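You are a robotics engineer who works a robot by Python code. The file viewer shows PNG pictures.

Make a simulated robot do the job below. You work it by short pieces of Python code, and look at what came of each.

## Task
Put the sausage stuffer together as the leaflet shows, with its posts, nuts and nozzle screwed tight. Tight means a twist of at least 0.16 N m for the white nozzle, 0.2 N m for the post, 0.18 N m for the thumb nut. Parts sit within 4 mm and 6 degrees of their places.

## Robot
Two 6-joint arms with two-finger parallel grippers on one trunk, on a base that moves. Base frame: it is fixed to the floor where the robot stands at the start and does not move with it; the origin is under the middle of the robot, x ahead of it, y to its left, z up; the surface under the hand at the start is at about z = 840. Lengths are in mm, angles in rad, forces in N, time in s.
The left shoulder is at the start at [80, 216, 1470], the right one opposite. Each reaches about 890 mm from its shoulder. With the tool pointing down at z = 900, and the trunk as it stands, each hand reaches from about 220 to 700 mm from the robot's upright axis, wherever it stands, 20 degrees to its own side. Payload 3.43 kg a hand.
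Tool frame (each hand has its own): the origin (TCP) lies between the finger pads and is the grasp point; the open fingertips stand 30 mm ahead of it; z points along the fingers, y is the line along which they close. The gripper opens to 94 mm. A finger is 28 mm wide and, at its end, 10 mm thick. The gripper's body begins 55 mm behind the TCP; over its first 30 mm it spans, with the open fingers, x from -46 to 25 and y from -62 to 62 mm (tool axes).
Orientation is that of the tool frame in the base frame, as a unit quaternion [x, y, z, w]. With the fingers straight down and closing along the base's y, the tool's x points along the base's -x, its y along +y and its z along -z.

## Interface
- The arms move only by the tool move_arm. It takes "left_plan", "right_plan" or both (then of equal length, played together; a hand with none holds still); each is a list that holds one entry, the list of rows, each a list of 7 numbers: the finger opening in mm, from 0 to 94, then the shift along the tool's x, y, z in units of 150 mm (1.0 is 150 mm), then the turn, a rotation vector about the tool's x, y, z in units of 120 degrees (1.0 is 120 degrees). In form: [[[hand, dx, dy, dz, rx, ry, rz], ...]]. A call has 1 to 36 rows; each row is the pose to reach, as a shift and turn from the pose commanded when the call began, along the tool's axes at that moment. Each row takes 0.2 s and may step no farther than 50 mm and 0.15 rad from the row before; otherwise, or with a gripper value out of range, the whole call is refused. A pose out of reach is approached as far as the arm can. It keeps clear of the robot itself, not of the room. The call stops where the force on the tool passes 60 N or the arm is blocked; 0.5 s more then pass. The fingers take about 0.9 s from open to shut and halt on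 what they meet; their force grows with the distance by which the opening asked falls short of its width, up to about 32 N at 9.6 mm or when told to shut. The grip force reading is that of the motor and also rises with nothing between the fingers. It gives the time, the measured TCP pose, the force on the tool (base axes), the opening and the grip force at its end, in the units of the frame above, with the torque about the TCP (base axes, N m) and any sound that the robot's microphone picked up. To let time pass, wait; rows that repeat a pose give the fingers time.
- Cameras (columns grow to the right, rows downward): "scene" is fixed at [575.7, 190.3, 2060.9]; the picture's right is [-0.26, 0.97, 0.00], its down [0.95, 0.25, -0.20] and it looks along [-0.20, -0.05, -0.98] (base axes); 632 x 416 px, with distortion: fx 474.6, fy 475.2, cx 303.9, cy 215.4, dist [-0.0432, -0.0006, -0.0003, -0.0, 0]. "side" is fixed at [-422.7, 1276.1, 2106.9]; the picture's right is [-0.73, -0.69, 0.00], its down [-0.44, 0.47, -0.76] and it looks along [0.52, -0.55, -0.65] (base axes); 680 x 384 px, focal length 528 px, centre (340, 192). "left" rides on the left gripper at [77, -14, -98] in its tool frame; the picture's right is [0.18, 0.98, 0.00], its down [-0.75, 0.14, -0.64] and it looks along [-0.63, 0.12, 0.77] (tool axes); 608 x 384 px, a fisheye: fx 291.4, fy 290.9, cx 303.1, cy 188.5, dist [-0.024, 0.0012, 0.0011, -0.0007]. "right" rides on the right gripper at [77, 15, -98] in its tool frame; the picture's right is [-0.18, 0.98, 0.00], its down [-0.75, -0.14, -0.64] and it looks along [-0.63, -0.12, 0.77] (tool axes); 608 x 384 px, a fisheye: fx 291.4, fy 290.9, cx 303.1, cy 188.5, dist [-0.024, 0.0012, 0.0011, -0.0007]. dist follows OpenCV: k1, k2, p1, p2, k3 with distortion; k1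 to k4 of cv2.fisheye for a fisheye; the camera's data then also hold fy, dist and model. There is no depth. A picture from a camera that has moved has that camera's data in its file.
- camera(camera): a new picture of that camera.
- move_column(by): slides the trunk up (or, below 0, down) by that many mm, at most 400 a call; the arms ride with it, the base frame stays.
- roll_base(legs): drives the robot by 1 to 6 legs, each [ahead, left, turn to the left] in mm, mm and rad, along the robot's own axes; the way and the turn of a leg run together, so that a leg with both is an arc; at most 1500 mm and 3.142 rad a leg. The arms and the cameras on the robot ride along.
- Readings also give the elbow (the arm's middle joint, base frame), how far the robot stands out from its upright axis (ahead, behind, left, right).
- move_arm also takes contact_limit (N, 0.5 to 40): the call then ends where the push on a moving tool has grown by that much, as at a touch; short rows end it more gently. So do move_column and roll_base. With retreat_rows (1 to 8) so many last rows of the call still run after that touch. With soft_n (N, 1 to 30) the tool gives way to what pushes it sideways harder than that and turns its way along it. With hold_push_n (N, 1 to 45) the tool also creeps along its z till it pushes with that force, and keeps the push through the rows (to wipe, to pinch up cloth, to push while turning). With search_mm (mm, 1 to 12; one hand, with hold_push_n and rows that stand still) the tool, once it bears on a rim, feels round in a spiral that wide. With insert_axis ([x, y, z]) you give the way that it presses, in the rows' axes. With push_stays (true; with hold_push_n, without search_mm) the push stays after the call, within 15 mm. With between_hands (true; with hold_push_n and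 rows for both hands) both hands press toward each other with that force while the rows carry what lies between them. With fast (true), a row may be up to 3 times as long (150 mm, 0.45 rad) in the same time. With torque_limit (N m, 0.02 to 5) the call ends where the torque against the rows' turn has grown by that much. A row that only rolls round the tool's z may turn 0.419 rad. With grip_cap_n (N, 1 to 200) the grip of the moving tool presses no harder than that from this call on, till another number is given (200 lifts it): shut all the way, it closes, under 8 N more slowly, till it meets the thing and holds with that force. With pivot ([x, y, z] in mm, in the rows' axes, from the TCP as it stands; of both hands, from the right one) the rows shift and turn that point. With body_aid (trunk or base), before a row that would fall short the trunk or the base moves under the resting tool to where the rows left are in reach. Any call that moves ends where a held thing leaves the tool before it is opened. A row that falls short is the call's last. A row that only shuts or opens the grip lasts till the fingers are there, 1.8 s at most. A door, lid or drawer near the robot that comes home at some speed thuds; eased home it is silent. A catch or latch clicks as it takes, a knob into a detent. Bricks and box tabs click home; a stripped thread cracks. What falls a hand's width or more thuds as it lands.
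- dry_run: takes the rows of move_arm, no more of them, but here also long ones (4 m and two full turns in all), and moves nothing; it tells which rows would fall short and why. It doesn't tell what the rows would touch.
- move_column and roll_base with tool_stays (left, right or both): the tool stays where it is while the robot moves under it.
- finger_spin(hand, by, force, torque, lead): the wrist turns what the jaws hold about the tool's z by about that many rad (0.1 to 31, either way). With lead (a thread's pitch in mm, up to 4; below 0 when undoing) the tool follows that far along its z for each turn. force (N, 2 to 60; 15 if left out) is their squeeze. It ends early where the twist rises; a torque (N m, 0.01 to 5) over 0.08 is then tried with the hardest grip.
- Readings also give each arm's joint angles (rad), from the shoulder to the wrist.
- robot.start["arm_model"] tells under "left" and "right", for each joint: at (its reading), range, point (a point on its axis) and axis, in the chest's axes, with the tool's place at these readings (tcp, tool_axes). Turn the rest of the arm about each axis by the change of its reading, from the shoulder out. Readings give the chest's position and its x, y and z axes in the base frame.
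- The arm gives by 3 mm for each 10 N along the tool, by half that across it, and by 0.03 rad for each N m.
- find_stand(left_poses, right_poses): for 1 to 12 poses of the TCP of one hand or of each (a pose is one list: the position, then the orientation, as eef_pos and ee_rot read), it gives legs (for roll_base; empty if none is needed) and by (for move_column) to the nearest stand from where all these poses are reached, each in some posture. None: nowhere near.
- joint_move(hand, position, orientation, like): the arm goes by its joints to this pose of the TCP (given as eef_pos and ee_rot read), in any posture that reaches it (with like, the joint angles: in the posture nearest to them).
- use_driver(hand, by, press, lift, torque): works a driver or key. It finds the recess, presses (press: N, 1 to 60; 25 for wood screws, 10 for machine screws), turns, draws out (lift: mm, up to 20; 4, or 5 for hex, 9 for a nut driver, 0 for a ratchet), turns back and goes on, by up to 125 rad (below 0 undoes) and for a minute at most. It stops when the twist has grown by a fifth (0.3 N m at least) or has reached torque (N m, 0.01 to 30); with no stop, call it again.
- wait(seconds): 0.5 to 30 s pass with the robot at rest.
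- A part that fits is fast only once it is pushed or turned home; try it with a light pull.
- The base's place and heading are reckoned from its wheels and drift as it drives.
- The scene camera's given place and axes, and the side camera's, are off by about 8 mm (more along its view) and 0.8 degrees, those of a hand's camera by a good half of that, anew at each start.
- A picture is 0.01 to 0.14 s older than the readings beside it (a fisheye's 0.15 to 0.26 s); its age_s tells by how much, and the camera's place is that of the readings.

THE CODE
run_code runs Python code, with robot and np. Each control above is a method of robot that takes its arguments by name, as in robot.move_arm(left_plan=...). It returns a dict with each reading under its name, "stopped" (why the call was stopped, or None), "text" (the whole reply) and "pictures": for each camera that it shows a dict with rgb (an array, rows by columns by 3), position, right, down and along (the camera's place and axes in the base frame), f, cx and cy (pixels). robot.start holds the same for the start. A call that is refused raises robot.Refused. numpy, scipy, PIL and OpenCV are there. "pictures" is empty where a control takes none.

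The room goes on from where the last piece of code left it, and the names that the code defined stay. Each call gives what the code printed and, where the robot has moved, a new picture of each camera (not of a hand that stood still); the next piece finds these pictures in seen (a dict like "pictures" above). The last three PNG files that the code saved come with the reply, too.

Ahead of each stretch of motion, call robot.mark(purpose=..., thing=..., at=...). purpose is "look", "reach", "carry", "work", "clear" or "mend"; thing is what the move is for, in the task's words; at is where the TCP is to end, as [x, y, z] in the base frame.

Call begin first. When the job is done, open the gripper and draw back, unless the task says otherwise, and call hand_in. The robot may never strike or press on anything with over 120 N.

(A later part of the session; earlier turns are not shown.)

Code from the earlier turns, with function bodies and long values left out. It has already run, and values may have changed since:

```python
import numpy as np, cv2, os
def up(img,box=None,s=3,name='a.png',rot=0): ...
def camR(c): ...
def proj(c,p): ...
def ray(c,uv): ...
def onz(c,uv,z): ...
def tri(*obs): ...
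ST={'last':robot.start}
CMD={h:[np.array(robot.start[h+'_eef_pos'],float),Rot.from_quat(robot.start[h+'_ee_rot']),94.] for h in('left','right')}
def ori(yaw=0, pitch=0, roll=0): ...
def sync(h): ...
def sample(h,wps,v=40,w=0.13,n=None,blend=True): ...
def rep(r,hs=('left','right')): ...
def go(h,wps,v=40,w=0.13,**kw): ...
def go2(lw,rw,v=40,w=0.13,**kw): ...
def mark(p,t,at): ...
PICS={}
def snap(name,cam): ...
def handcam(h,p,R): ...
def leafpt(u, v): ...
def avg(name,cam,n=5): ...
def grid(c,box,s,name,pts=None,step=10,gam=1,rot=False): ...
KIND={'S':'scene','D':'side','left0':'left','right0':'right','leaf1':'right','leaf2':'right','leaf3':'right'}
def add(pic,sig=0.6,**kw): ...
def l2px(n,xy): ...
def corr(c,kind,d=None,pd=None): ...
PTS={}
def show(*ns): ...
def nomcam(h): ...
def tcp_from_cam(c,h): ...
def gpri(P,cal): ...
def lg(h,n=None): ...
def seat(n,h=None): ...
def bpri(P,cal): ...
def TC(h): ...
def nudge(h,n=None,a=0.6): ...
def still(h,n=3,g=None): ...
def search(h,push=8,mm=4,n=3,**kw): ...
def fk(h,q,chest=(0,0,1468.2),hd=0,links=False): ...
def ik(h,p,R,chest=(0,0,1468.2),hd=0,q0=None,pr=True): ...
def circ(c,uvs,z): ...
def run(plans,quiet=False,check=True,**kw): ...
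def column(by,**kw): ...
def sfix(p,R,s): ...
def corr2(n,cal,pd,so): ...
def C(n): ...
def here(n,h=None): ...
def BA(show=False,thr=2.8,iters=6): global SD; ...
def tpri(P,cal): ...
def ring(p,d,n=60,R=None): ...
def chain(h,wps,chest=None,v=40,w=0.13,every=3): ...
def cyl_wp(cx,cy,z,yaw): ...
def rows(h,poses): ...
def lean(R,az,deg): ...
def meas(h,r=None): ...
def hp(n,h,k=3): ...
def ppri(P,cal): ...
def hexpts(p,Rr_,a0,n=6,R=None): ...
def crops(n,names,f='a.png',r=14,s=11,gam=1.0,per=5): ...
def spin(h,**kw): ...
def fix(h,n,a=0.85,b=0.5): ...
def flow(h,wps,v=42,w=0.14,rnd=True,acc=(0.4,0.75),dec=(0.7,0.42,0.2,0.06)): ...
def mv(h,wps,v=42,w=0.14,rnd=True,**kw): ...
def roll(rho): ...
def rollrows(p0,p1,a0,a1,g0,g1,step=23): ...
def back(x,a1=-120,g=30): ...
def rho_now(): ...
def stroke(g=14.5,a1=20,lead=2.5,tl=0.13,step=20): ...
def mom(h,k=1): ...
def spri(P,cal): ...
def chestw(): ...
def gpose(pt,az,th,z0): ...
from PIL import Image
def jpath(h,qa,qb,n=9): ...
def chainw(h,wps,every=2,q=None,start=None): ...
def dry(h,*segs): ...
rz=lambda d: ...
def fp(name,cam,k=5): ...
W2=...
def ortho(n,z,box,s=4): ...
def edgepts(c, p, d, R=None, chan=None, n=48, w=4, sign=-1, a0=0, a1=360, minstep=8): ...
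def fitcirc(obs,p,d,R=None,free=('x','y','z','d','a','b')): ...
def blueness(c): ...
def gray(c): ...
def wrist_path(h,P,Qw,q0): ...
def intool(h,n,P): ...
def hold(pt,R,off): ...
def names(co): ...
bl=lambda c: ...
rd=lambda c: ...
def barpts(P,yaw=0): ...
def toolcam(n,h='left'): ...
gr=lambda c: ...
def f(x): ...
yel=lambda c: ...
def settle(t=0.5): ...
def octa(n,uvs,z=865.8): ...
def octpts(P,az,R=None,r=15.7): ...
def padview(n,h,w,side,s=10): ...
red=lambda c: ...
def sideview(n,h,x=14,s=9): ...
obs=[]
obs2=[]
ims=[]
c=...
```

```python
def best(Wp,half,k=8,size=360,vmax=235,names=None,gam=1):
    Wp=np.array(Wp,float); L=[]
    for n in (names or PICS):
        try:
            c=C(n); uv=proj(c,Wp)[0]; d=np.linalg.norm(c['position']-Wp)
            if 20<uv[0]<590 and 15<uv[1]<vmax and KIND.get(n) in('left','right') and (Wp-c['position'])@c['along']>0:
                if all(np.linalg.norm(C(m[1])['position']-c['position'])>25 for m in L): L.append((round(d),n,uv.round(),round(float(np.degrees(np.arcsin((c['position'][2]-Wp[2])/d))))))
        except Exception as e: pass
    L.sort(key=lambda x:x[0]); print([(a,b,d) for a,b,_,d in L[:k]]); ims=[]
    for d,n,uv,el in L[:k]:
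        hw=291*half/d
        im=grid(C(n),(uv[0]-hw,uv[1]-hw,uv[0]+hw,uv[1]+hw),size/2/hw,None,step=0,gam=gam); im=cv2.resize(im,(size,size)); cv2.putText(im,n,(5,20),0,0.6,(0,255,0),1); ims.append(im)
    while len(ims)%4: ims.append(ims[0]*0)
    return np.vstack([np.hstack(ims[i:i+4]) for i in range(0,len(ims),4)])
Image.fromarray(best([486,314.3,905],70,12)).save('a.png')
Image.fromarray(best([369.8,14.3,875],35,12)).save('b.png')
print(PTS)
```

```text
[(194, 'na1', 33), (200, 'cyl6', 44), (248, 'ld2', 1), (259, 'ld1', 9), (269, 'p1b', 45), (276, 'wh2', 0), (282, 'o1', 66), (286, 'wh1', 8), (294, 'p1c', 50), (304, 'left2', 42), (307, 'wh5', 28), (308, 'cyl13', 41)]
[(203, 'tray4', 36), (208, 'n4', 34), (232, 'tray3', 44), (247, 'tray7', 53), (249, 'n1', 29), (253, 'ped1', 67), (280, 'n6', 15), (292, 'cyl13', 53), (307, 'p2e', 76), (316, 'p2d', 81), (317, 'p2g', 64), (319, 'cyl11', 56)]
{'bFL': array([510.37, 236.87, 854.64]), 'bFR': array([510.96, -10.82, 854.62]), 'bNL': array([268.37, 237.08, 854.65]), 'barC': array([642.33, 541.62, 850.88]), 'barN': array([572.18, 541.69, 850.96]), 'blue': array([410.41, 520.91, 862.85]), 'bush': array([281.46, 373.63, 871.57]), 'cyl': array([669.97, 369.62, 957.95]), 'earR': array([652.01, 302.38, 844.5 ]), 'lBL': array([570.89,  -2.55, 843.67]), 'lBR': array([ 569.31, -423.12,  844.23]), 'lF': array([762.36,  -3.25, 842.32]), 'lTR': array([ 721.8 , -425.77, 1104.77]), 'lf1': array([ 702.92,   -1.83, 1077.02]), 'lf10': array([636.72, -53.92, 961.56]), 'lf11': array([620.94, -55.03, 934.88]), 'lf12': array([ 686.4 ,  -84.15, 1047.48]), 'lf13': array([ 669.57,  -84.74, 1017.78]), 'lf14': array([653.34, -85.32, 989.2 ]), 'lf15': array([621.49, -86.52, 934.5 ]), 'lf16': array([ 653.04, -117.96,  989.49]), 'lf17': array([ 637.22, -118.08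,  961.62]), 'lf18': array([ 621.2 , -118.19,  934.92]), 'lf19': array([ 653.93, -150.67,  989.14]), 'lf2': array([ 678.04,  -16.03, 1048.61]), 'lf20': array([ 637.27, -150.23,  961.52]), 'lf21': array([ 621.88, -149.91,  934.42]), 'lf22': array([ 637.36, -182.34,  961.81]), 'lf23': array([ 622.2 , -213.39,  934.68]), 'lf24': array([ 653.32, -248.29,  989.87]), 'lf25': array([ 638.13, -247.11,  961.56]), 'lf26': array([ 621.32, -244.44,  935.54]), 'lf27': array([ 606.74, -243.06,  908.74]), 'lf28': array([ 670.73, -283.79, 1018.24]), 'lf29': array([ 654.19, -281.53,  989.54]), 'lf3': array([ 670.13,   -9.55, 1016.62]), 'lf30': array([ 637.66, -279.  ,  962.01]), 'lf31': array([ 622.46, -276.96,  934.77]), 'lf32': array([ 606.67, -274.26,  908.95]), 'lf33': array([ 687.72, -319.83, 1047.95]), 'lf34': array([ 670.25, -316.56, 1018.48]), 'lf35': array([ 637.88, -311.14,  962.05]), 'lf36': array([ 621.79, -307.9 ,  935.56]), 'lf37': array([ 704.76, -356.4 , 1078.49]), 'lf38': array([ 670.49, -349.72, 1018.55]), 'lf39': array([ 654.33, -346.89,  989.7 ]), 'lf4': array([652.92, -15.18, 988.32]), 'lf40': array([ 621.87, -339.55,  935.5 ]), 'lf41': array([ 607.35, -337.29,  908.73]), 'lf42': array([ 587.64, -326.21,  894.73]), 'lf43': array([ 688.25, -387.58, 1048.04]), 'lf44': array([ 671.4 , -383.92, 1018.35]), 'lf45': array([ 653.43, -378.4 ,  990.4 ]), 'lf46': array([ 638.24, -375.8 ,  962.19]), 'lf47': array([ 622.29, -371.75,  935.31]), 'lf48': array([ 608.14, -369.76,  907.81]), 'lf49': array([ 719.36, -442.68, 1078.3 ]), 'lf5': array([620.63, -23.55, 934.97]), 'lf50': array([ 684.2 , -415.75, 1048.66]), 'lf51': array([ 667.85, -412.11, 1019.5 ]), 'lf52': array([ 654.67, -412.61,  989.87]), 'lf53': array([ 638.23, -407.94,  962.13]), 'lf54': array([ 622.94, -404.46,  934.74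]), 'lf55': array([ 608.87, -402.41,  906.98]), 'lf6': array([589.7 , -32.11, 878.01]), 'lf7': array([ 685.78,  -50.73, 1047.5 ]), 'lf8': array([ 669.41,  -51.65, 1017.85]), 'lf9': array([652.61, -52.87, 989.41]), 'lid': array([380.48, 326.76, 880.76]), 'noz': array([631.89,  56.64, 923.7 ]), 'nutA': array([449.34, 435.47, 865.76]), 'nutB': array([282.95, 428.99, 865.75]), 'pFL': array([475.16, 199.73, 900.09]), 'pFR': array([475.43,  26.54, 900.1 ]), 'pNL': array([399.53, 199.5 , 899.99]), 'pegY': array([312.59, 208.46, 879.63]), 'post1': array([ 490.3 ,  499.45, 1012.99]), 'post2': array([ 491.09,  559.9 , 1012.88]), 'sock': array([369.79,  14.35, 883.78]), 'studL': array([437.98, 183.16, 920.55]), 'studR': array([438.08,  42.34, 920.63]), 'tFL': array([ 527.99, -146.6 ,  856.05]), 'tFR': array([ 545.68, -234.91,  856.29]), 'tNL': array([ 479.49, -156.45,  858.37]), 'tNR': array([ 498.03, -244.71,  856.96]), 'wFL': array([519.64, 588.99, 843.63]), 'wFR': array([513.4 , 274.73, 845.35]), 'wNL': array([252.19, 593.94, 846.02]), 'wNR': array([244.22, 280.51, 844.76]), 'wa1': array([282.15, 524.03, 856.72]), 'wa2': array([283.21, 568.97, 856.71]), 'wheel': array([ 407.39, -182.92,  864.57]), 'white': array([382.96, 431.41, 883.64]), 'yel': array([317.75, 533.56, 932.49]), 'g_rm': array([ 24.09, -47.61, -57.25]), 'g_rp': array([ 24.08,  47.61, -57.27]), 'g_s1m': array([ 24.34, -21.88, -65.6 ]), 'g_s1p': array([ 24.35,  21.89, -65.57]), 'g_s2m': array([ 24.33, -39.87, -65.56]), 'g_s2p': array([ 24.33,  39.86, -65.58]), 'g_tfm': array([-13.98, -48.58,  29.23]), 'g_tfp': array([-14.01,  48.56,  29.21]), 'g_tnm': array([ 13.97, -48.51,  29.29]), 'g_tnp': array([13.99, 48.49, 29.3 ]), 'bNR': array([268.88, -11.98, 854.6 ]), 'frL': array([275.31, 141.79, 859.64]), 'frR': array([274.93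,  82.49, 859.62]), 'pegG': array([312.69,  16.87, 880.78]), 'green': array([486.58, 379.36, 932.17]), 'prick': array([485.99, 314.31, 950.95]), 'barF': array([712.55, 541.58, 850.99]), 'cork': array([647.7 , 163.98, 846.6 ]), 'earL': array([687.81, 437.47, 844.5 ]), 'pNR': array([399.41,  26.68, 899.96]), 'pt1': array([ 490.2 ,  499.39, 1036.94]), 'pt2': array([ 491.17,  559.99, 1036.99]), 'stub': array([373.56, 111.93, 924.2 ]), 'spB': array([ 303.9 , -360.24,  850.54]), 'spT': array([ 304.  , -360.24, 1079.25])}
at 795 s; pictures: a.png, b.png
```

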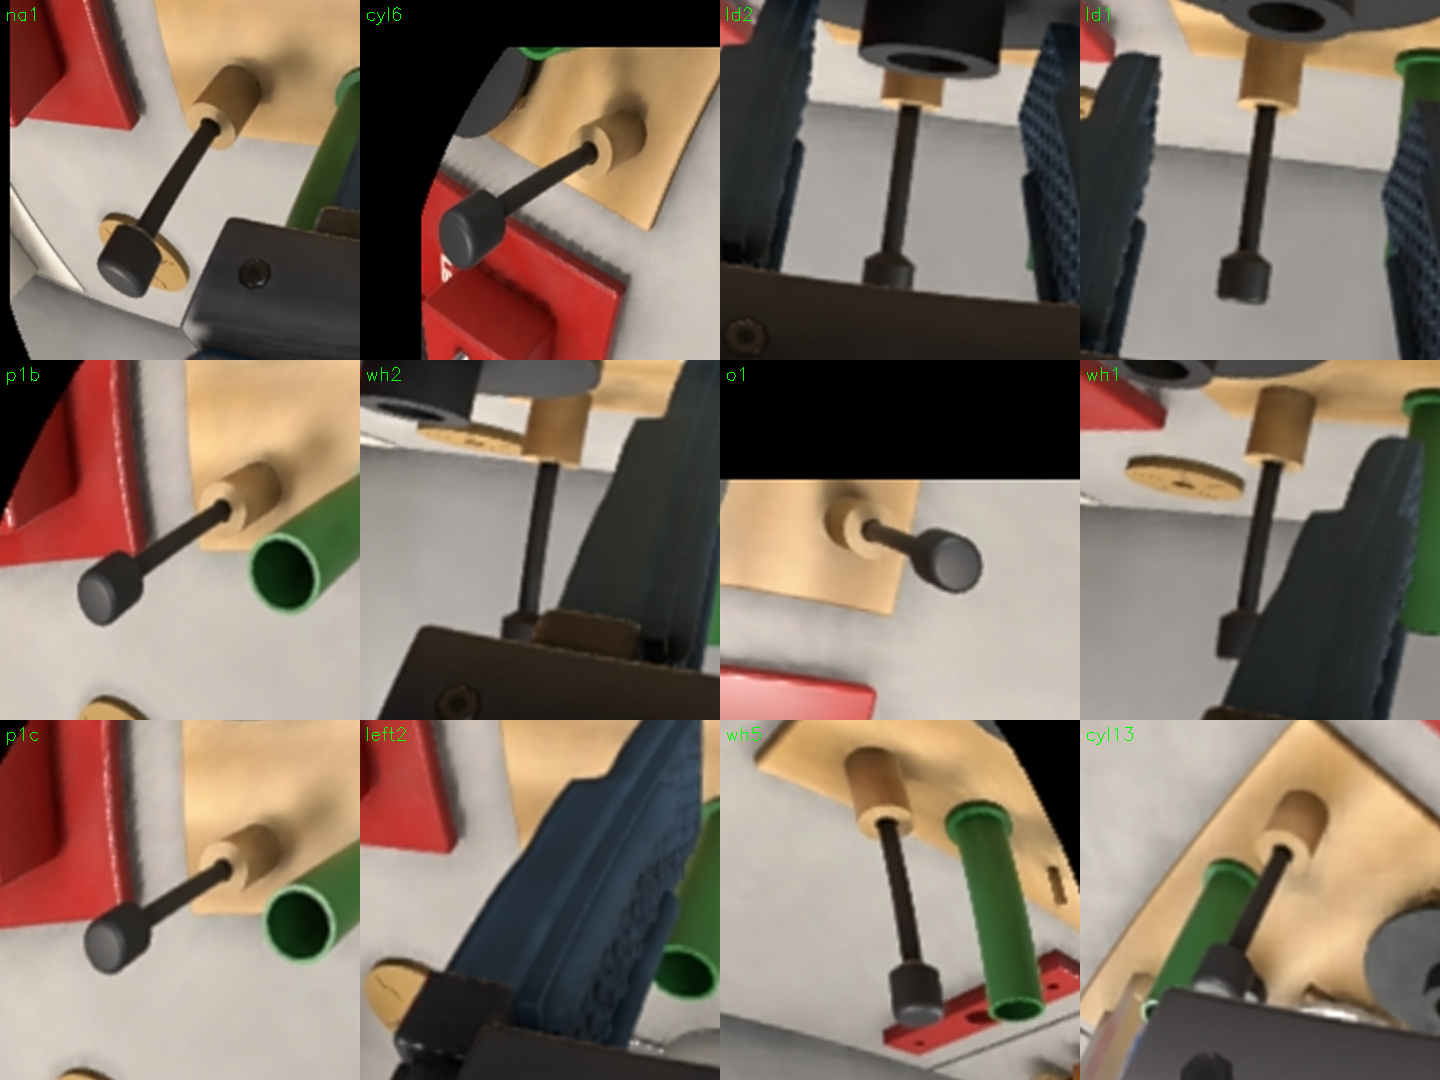

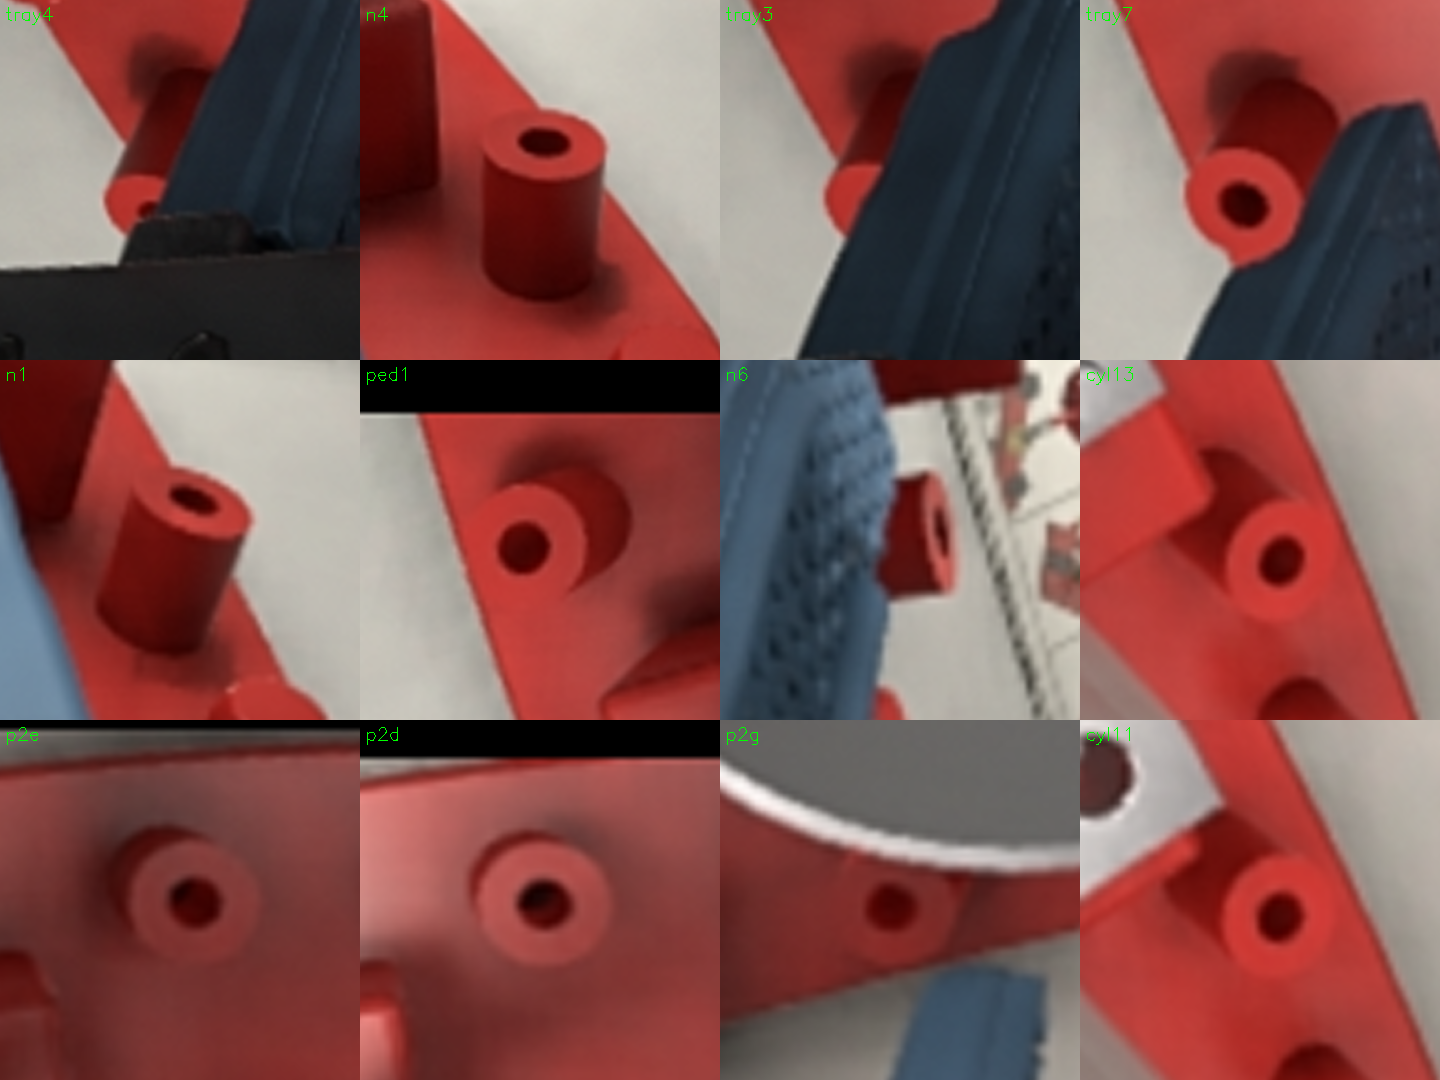

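```python
ch,hd=chestw(); print(ch,hd)
sync('left'); print(CMD['left'][0],CMD['left'][2],CMD['right'][0],CMD['right'][2])
def wheelgrip(WCt,gap,th=40,d=12,up=0):
    az=gap+90; u=np.array([np.cos(np.radians(gap)),np.sin(np.radians(gap)),0]); f=np.array([np.cos(np.radians(az)),np.sin(np.radians(az)),0])
    R=ori(az,th); return hold(np.array(WCt)+44.1*u-1.8*f+[0,0,up-d],R,[14,0,29.5])
WC=np.array([407.7,-182.6,862.])
ph,Rh=wheelgrip(WC,-123,up=27)
wr=[(ph+[-5,12,45],ori(-27,44),18),(ph,Rh,13.5)]
PK=np.array([486,314.3,941.5])
pp,Rp=gpose(PK,-12,25,18+42)
wl=[([437.5,183.5,1130],ori(3,4),45,12),([430,198,1148],ori(0,14),45,22),([432,285,1105],ori(-8,24),42),(pp,Rp,40)]
chainw('right',wr,3); chainw('left',wl,1)
# placing the wheel
for az in (5,15,25):
    p,R=wheelgrip([439.5,111.2,1176],az-90); ik('right',p,R,ch,hd,[0.3,0,0,1.5,0,-1.3,0])
print(len(flow('right',wr)),len(flow('left',wl)))
```

```text
[-135.15  205.15 1502.  ] 0.008096019449848507
[ 438.9   182.95 1116.3 ] 45.1 [ 352.  -85. 1088.] 44
right [ 353.  -90. 1083.] q [ 0.7  -0.12  1.67  1.51 -1.31 -1.56] err 0.0 elbow [ -58.   -7. 1138.]
right [ 358. -121. 1047.] q [ 0.68 -0.18  1.75  1.27 -1.04 -1.32] err 0.0 elbow [ -77.    9. 1139.]
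right [ 363. -155. 1008.] q [ 0.58 -0.2   1.78  0.82 -0.77 -0.85] err 0.0 elbow [ -84.   10. 1140.]
right [ 368. -189.  969.] q [ 0.46 -0.14  1.72  0.16 -0.74 -0.15] err 0.0 elbow [ -65.   -4. 1138.]
right [ 374. -212.  918.] q [ 0.4  -0.03  1.51 -0.15 -0.78  0.22] err 0.0 elbow [ -29.  -20. 1139.]
right [ 375. -214.  909.] q [ 0.4  -0.01  1.46 -0.17 -0.77  0.26] err 0.0 elbow [ -22.  -23. 1139.]
left [ 438.  183. 1121.] q [-0.46  0.62  1.38 -0.01 -1.97  0.5 ] err 0.0 elbow [ 159.  317. 1228.]
left [ 437.  185. 1129.] q [-0.47  0.6   1.43 -0.03 -1.98  0.5 ] err 0.0 elbow [ 154.  317. 1224.]
left [ 433.  192. 1140.] q [-0.47  0.54  1.57 -0.09 -1.96  0.45] err 0.0 elbow [ 138.  323. 1211.]
left [ 431.  213. 1139.] q [-0.45  0.46  1.69 -0.11 -1.9   0.37] err 0.0 elbow [ 118.  338. 1194.]
left [ 431.  244. 1125.] q [-0.39  0.37  1.77 -0.1  -1.82  0.27] err 0.0 elbow [  97.  358. 1178.]
left [ 433.  274. 1106.] q [-0.33  0.29  1.81 -0.08 -1.7   0.17] err 0.0 elbow [  75.  377. 1166.]
left [ 439.  294. 1078.] q [-0.28  0.25  1.77 -0.05 -1.6   0.1 ] err 0.0 elbow [  65.  388. 1161.]
left [ 448.  305. 1043.] q [-0.24  0.24  1.67 -0.02 -1.48  0.05] err 0.0 elbow [  61.  393. 1159.]
left [ 455.  312. 1019.] q [-0.22  0.24  1.6  -0.01 -1.4   0.02] err 0.0 elbow [  61.  396. 1159.]
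left [ 459.  317. 1005.] q [-0.21  0.24  1.55  0.   -1.35 -0.  ] err 0.0 elbow [  62.  397. 1159.]
left [461. 319. 998.] q [-0.2   0.24  1.52  0.01 -1.33 -0.02] err 0.0 elbow [  63.  398. 1159.]
left [461. 320. 996.] q [-0.2   0.24  1.52  0.01 -1.32 -0.02] err 0.0 elbow [  63.  398. 1159.]
right [ 433.   66. 1196.] q [-0.17  0.21  2.15 -0.06 -1.66  0.07] err 0.0 elbow [  55.   10. 1155.]
right [ 441.   66. 1196.] q [-0.11  0.22  2.12  0.1  -1.65 -0.11] err 0.0 elbow [  63.    3. 1157.]
right [ 449.   67. 1196.] q [-0.05  0.26  2.07  0.24 -1.66 -0.27] err 0.0 elbow [  74.   -3. 1161.]
15 12
at 795 s; pictures: none, as the robot has not moved
```

```python
wl=[([437.5,183.3,1130],ori(3,5),45,10),([430,196,1147],ori(0,16),45,16),([432,285,1105],ori(-8,24),42,33),(pp,Rp,40,33)]
pl=flow('left',wl); pr=flow('right',wr); n=max(len(pl),len(pr)); print(len(pl),len(pr))
pl+= [pl[-1]]*(n-len(pl)); pr+=[pr[-1]]*(n-len(pr))
mark('reach','hand wheel',ph)
run({'left':pl,'right':pr}); settle()
hp('hw1','right'); hp('pk1','left'); fp('S35','scene')
lg('right','hw1'); lg('left','pk1')
c=C('hw1')
a=grid(c,(280,20,560,200),5,None,pts=np.vstack([proj(c,ring(WC,100,90)),proj(c,ring(WC,80,90))]))
Image.fromarray(a).save('a.png')
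```

```text
13 15
!! off aim right [1.16 2.34 3.1 ] 0.005014327153632593
t 798.1 stopped: None
  left [461.81 318.   996.2 ] z [0.413, -0.09, -0.906] yaw -12.0 F [0.0, -0.3, -0.2] M [0.02, 0.03, 0.02] w 40.3 gf 0.1 q [-0.199, 0.244, 0.0, 1.517, 0.009, -1.326, -0.017]
  right [ 376.42 -211.78  911.7 ] z [0.541, -0.346, -0.767] yaw -32.9 F [1.1, -0.4, 0.3] M [0.0, 0.01, -0.03] w 14.3 gf 0.0 q [0.394, -0.009, 0.0, 1.473, -0.164, -0.782, 0.264]
  > left joints allow a turn about the tool's z of: [2.967, -2.967]
  > right joints allow a turn about the tool's z of: [2.618, -3.142]
read-cmd / cam-cmd [0.96 2.44 3.2 ] [ 0.26 -0.08  0.09] [0.56 1.21 2.89] [ 0.08 -0.1   0.08]
read-cmd / cam-cmd [ 0.52 -1.47  0.42] [-0.13  0.04 -0.02] [-0.81 -0.33  0.16] [-0.06  0.1   0.04]
at 799 s; pictures: scene, right, left, side, a.png
```

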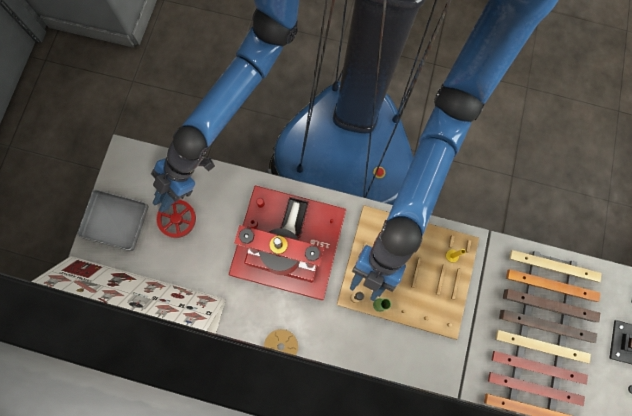

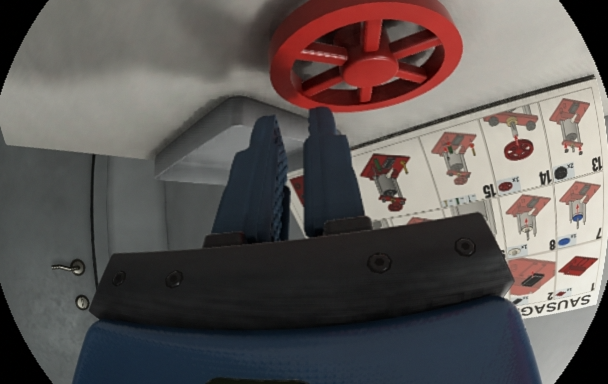

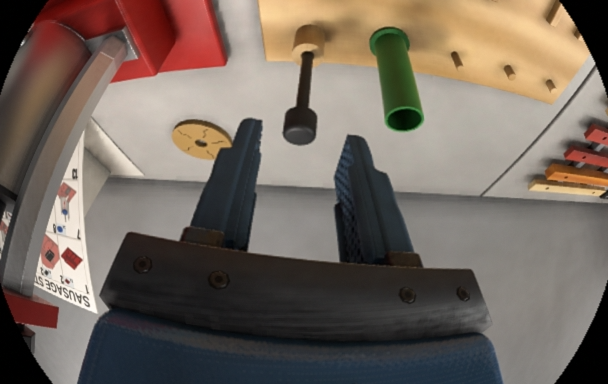

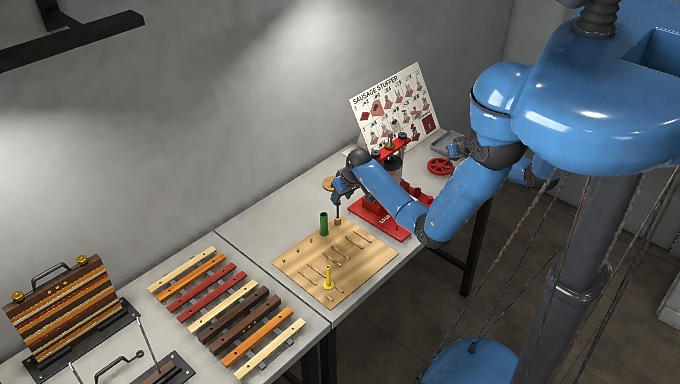

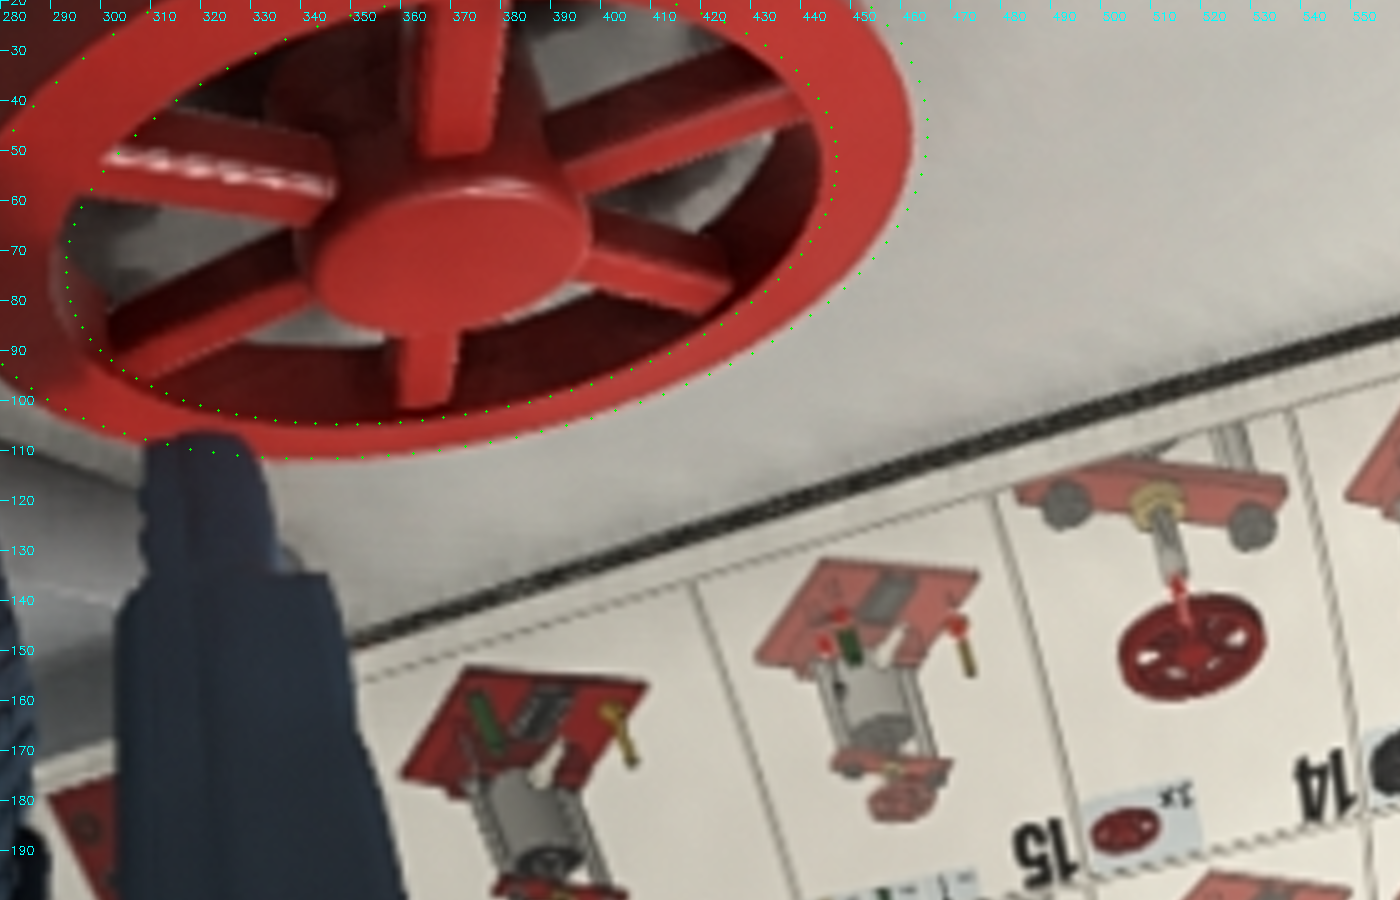

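```python
c=C('hw1')
def rch(c): 
    x=c['rgb'].astype(float); return x[...,0]-0.5*(x[...,1]+x[...,2])
e=edgepts(c,WC+[-0.6,-1,0],100,chan=rch(c),w=3,sign=-1,a0=-75,a1=60,n=50,minstep=12)
e1=edgepts(c,WC+[-0.6,-1,0],100,chan=rd(c),w=3,sign=-1,a0=110,a1=230,n=40,minstep=8)
ei=edgepts(c,WC+[-0.6,-1,0],80,chan=rd(c),w=3,sign=1,a0=-50,a1=50,n=40,minstep=15)
eo=np.vstack([e,e1])
W1,_,_=fitcirc([(c,eo)],WC,100,free=('x','y','z'))
fitcirc([(c,eo)],WC,100,free=('x','y','z','a','b'))
fitcirc([(c,ei)],W1,80,free=('d',))
a=grid(c,(255,0,475,120),6,None,pts=np.vstack([eo,ei]))
o=ortho('hw1',W1[2]-3,(345,470,-245,-120),6)
for an in (27,-33,87):
    u=np.array([np.cos(np.radians(an)),np.sin(np.radians(an))]); v=np.array([-u[1],u[0]])
    for s in(-3.5,3.5):
        for t in np.r_[np.arange(-39,-14,3),np.arange(15,40,3)]:
            q=W1[:2]+t*u+s*v; cv2.circle(o,(int((-120-q[1])*6),int((470-q[0])*6)),1,(0,255,0),-1)
Image.fromarray(a).save('a.png'); Image.fromarray(o).save('b.png')
print(here('hw1'),meas('right')[0],CMD['right'][0])
```

```text
{'x': 407.92, 'y': -184.36, 'z': 861.45, 'd': 100.0, 'a': 0.0, 'b': 0.0} rms 0.15 n 75
{'x': 407.13, 'y': -184.17, 'z': 862.04, 'd': 100.0, 'a': 0.11, 'b': 0.37} rms 0.08 n 75
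{'x': 407.92, 'y': -184.36, 'z': 861.45, 'd': 79.94, 'a': 0.0, 'b': 0.0} rms 0.11 n 40
(array([ 375.82, -212.91,  911.48]), Rotation.from_matrix(array([[-0.64,  0.54,  0.54],
                            [ 0.42,  0.84, -0.35],
                            [-0.64,  0.  , -0.77]]))) [ 376.22 -211.68  911.8 ] [ 375.26 -214.12  908.6 ]
at 799 s; pictures: a.png, b.png
```

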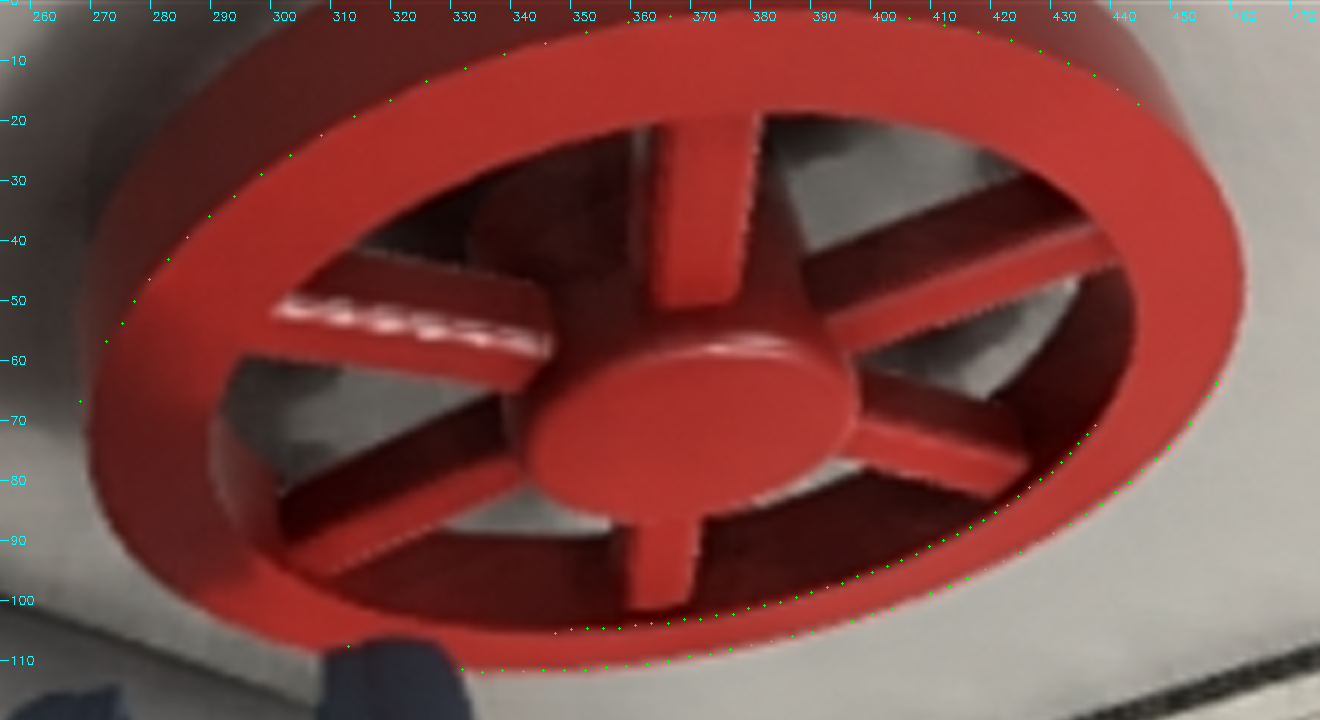

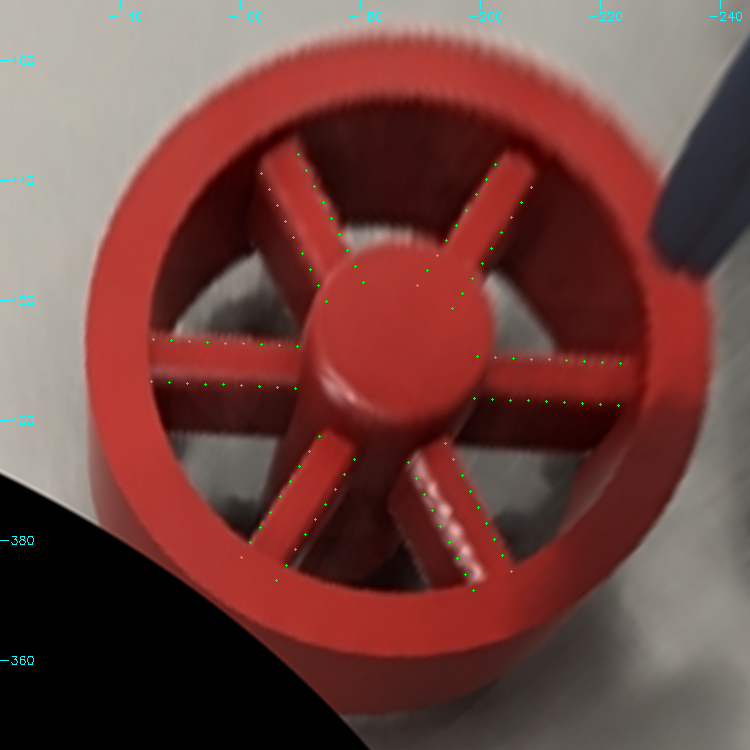

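```python
nudge('right','hw1',0.7)
pg,Rg=wheelgrip(W1,-123)
mark('reach','hand wheel',pg)
r=go('right',[(pg+[0,0,13],Rg,13.5,7),(pg,Rg,13.5,3.5)],contact_limit=3); settle()
hp('hw2','right'); lg('right','hw2')
c=C('hw2')
e=edgepts(c,W1,100,chan=rch(c),w=3,sign=-1,a0=-55,a1=60,n=50,minstep=12)
e1=edgepts(c,W1,100,chan=rd(c),w=3,sign=-1,a0=110,a1=200,n=40,minstep=8)
eo=np.vstack([e,e1])
W2,_,_=fitcirc([(c,eo)],W1,100,free=('x','y','z'))
print('want',wheelgrip(W2,-123)[0],'is',here('hw2')[0])
grid(c,(250,50,490,190),6,'a.png',pts=eo,gam=0.7);
```

```text
t 800.4 stopped: None
  right [ 375.53 -215.08  884.  ] z [0.54, -0.348, -0.766] yaw -33.0 F [0.3, -0.1, -0.1] M [0.01, 0.02, -0.02] w 14.3 gf 0.1 q [0.403, 0.016, 0.0, 1.349, -0.176, -0.682, 0.276]
  > right joints allow a turn about the tool's z of: [2.618, -3.316]
read-cmd / cam-cmd [0.05 0.79 3.16] [ 0.16 -0.05  0.05] [ 1.71 -0.1   2.32] [ 0.13 -0.13  0.26]
Traceback (most recent call last):
  File "code173", line 9, in <module>
    eo=np.vstack([e,e1])
ValueError: all the input array dimensions except for the concatenation axis must match exactly, but along dimension 1, the array at index 0 has size 2 and the array at index 1 has size 0
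at 801 s; pictures: scene, right, side
```

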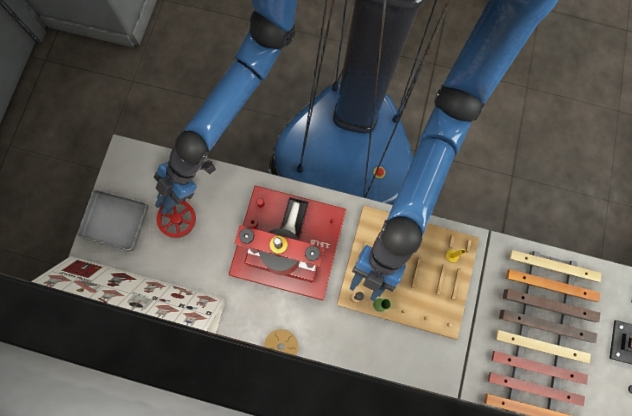

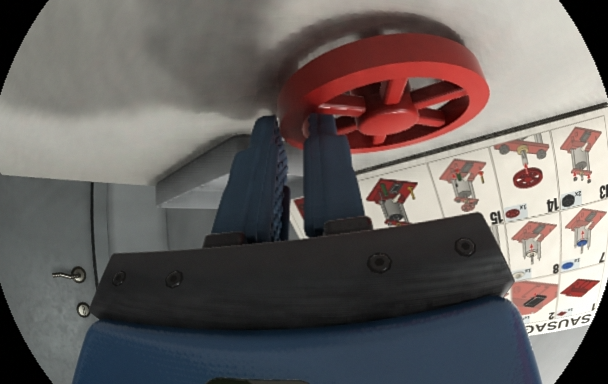

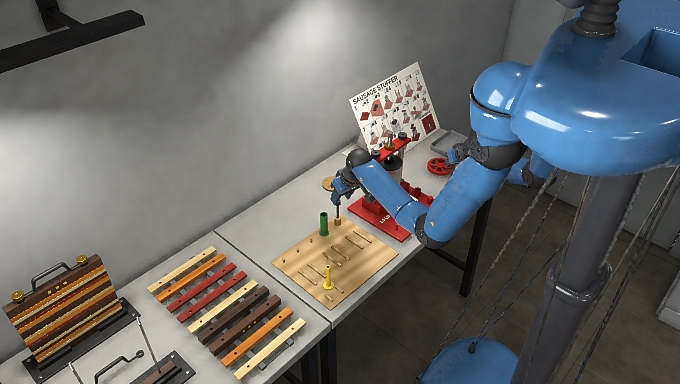

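```python
c=C('hw2')
def ep(*a,**k):
    e=edgepts(*a,**k); return e.reshape(-1,2)
def wheelfit(c,W,R=None,free=('x','y','z'),az=-33,show=None):
    eo=ep(c,W,100,R,chan=rch(c),w=3,sign=-1,a0=az-5,a1=az+100,n=50,minstep=12)
    e1=ep(c,W,100,R,chan=rd(c),w=3,sign=-1,a0=az+110,a1=az+250,n=50,minstep=4)
    ei=ep(c,W,80,R,chan=rd(c),w=2.5,sign=1,a0=az+110,a1=az+240,n=40,minstep=8)
    print(len(eo),len(e1),len(ei))
    eo=np.vstack([eo,e1]); out=fitcirc([(c,eo)],W,100,R,free=free)
    if show: grid(c,show,6,'a.png',pts=np.vstack([eo,ei]),gam=0.7)
    return out
W2,_,_=wheelfit(c,W1+[1,0,0],show=(250,20,500,170))
print('want',wheelgrip(W2,-123)[0],'is',here('hw2')[0],CMD['right'][0])
```

```text
45 12 8
{'x': 410.2, 'y': -184.42, 'z': 862.59, 'd': 100.0, 'a': 0.0, 'b': 0.0} rms 0.10 n 57
want [ 377.76 -215.94  882.19] is [ 377.19 -215.98  883.37] [ 375.48 -215.88  881.04]
at 801 s; pictures: a.png
```

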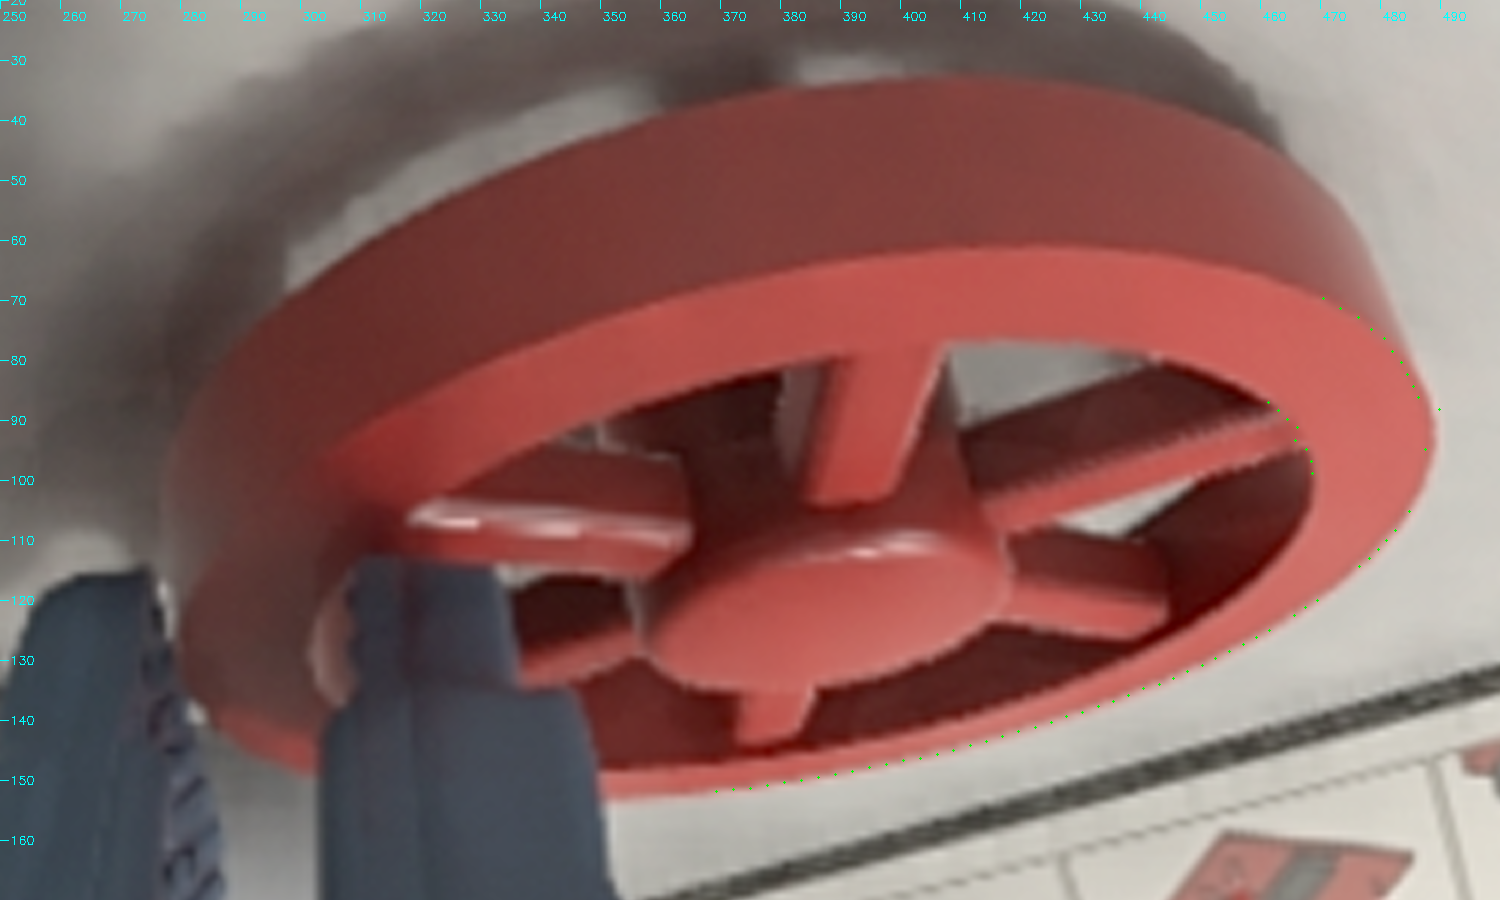

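```python
p=CMD['right'][0]+[0.3,0,-1.5]
mark('reach','hand wheel',p)
r=run({'right':[(p,Rg,13.5),(p,Rg,13.5),(p,Rg,0),(p,Rg,0),(p,Rg,0)]},grip_cap_n=200); settle()
hp('hw3','right'); lg('right','hw3'); c=C('hw3')
W3,_,Q3=wheelfit(c,W2,free=('x','y','z','a','b'),show=(250,20,500,170))
print(ST['last']['right_grip_width'])
```

```text
t 802.3 stopped: None
  right [ 375.03 -216.18  880.  ] z [0.54, -0.348, -0.766] yaw -33.0 F [-0.9, 0.0, 1.2] M [-0.02, 0.03, 0.02] w 11.4 gf 31.4 q [0.405, 0.017, 0.0, 1.34, -0.176, -0.674, 0.274]
  > left_mean force: [-0.09, 0.0, -0.14]
  > right_mean force: [-0.67, -0.48, 1.11]
  > right joints allow a turn about the tool's z of: [2.618, -3.316]
read-cmd / cam-cmd [-0.65 -0.31  0.46] [ 0.16 -0.05  0.05] [-1.13  0.38  0.74] [ 0.21 -0.09  0.17]
50 11 20
{'x': 385.45, 'y': -185.1, 'z': 868.41, 'd': 100.0, 'a': 3.43, 'b': 0.19} rms 0.09 n 61
11.4
at 803 s; pictures: scene, side, a.png
```

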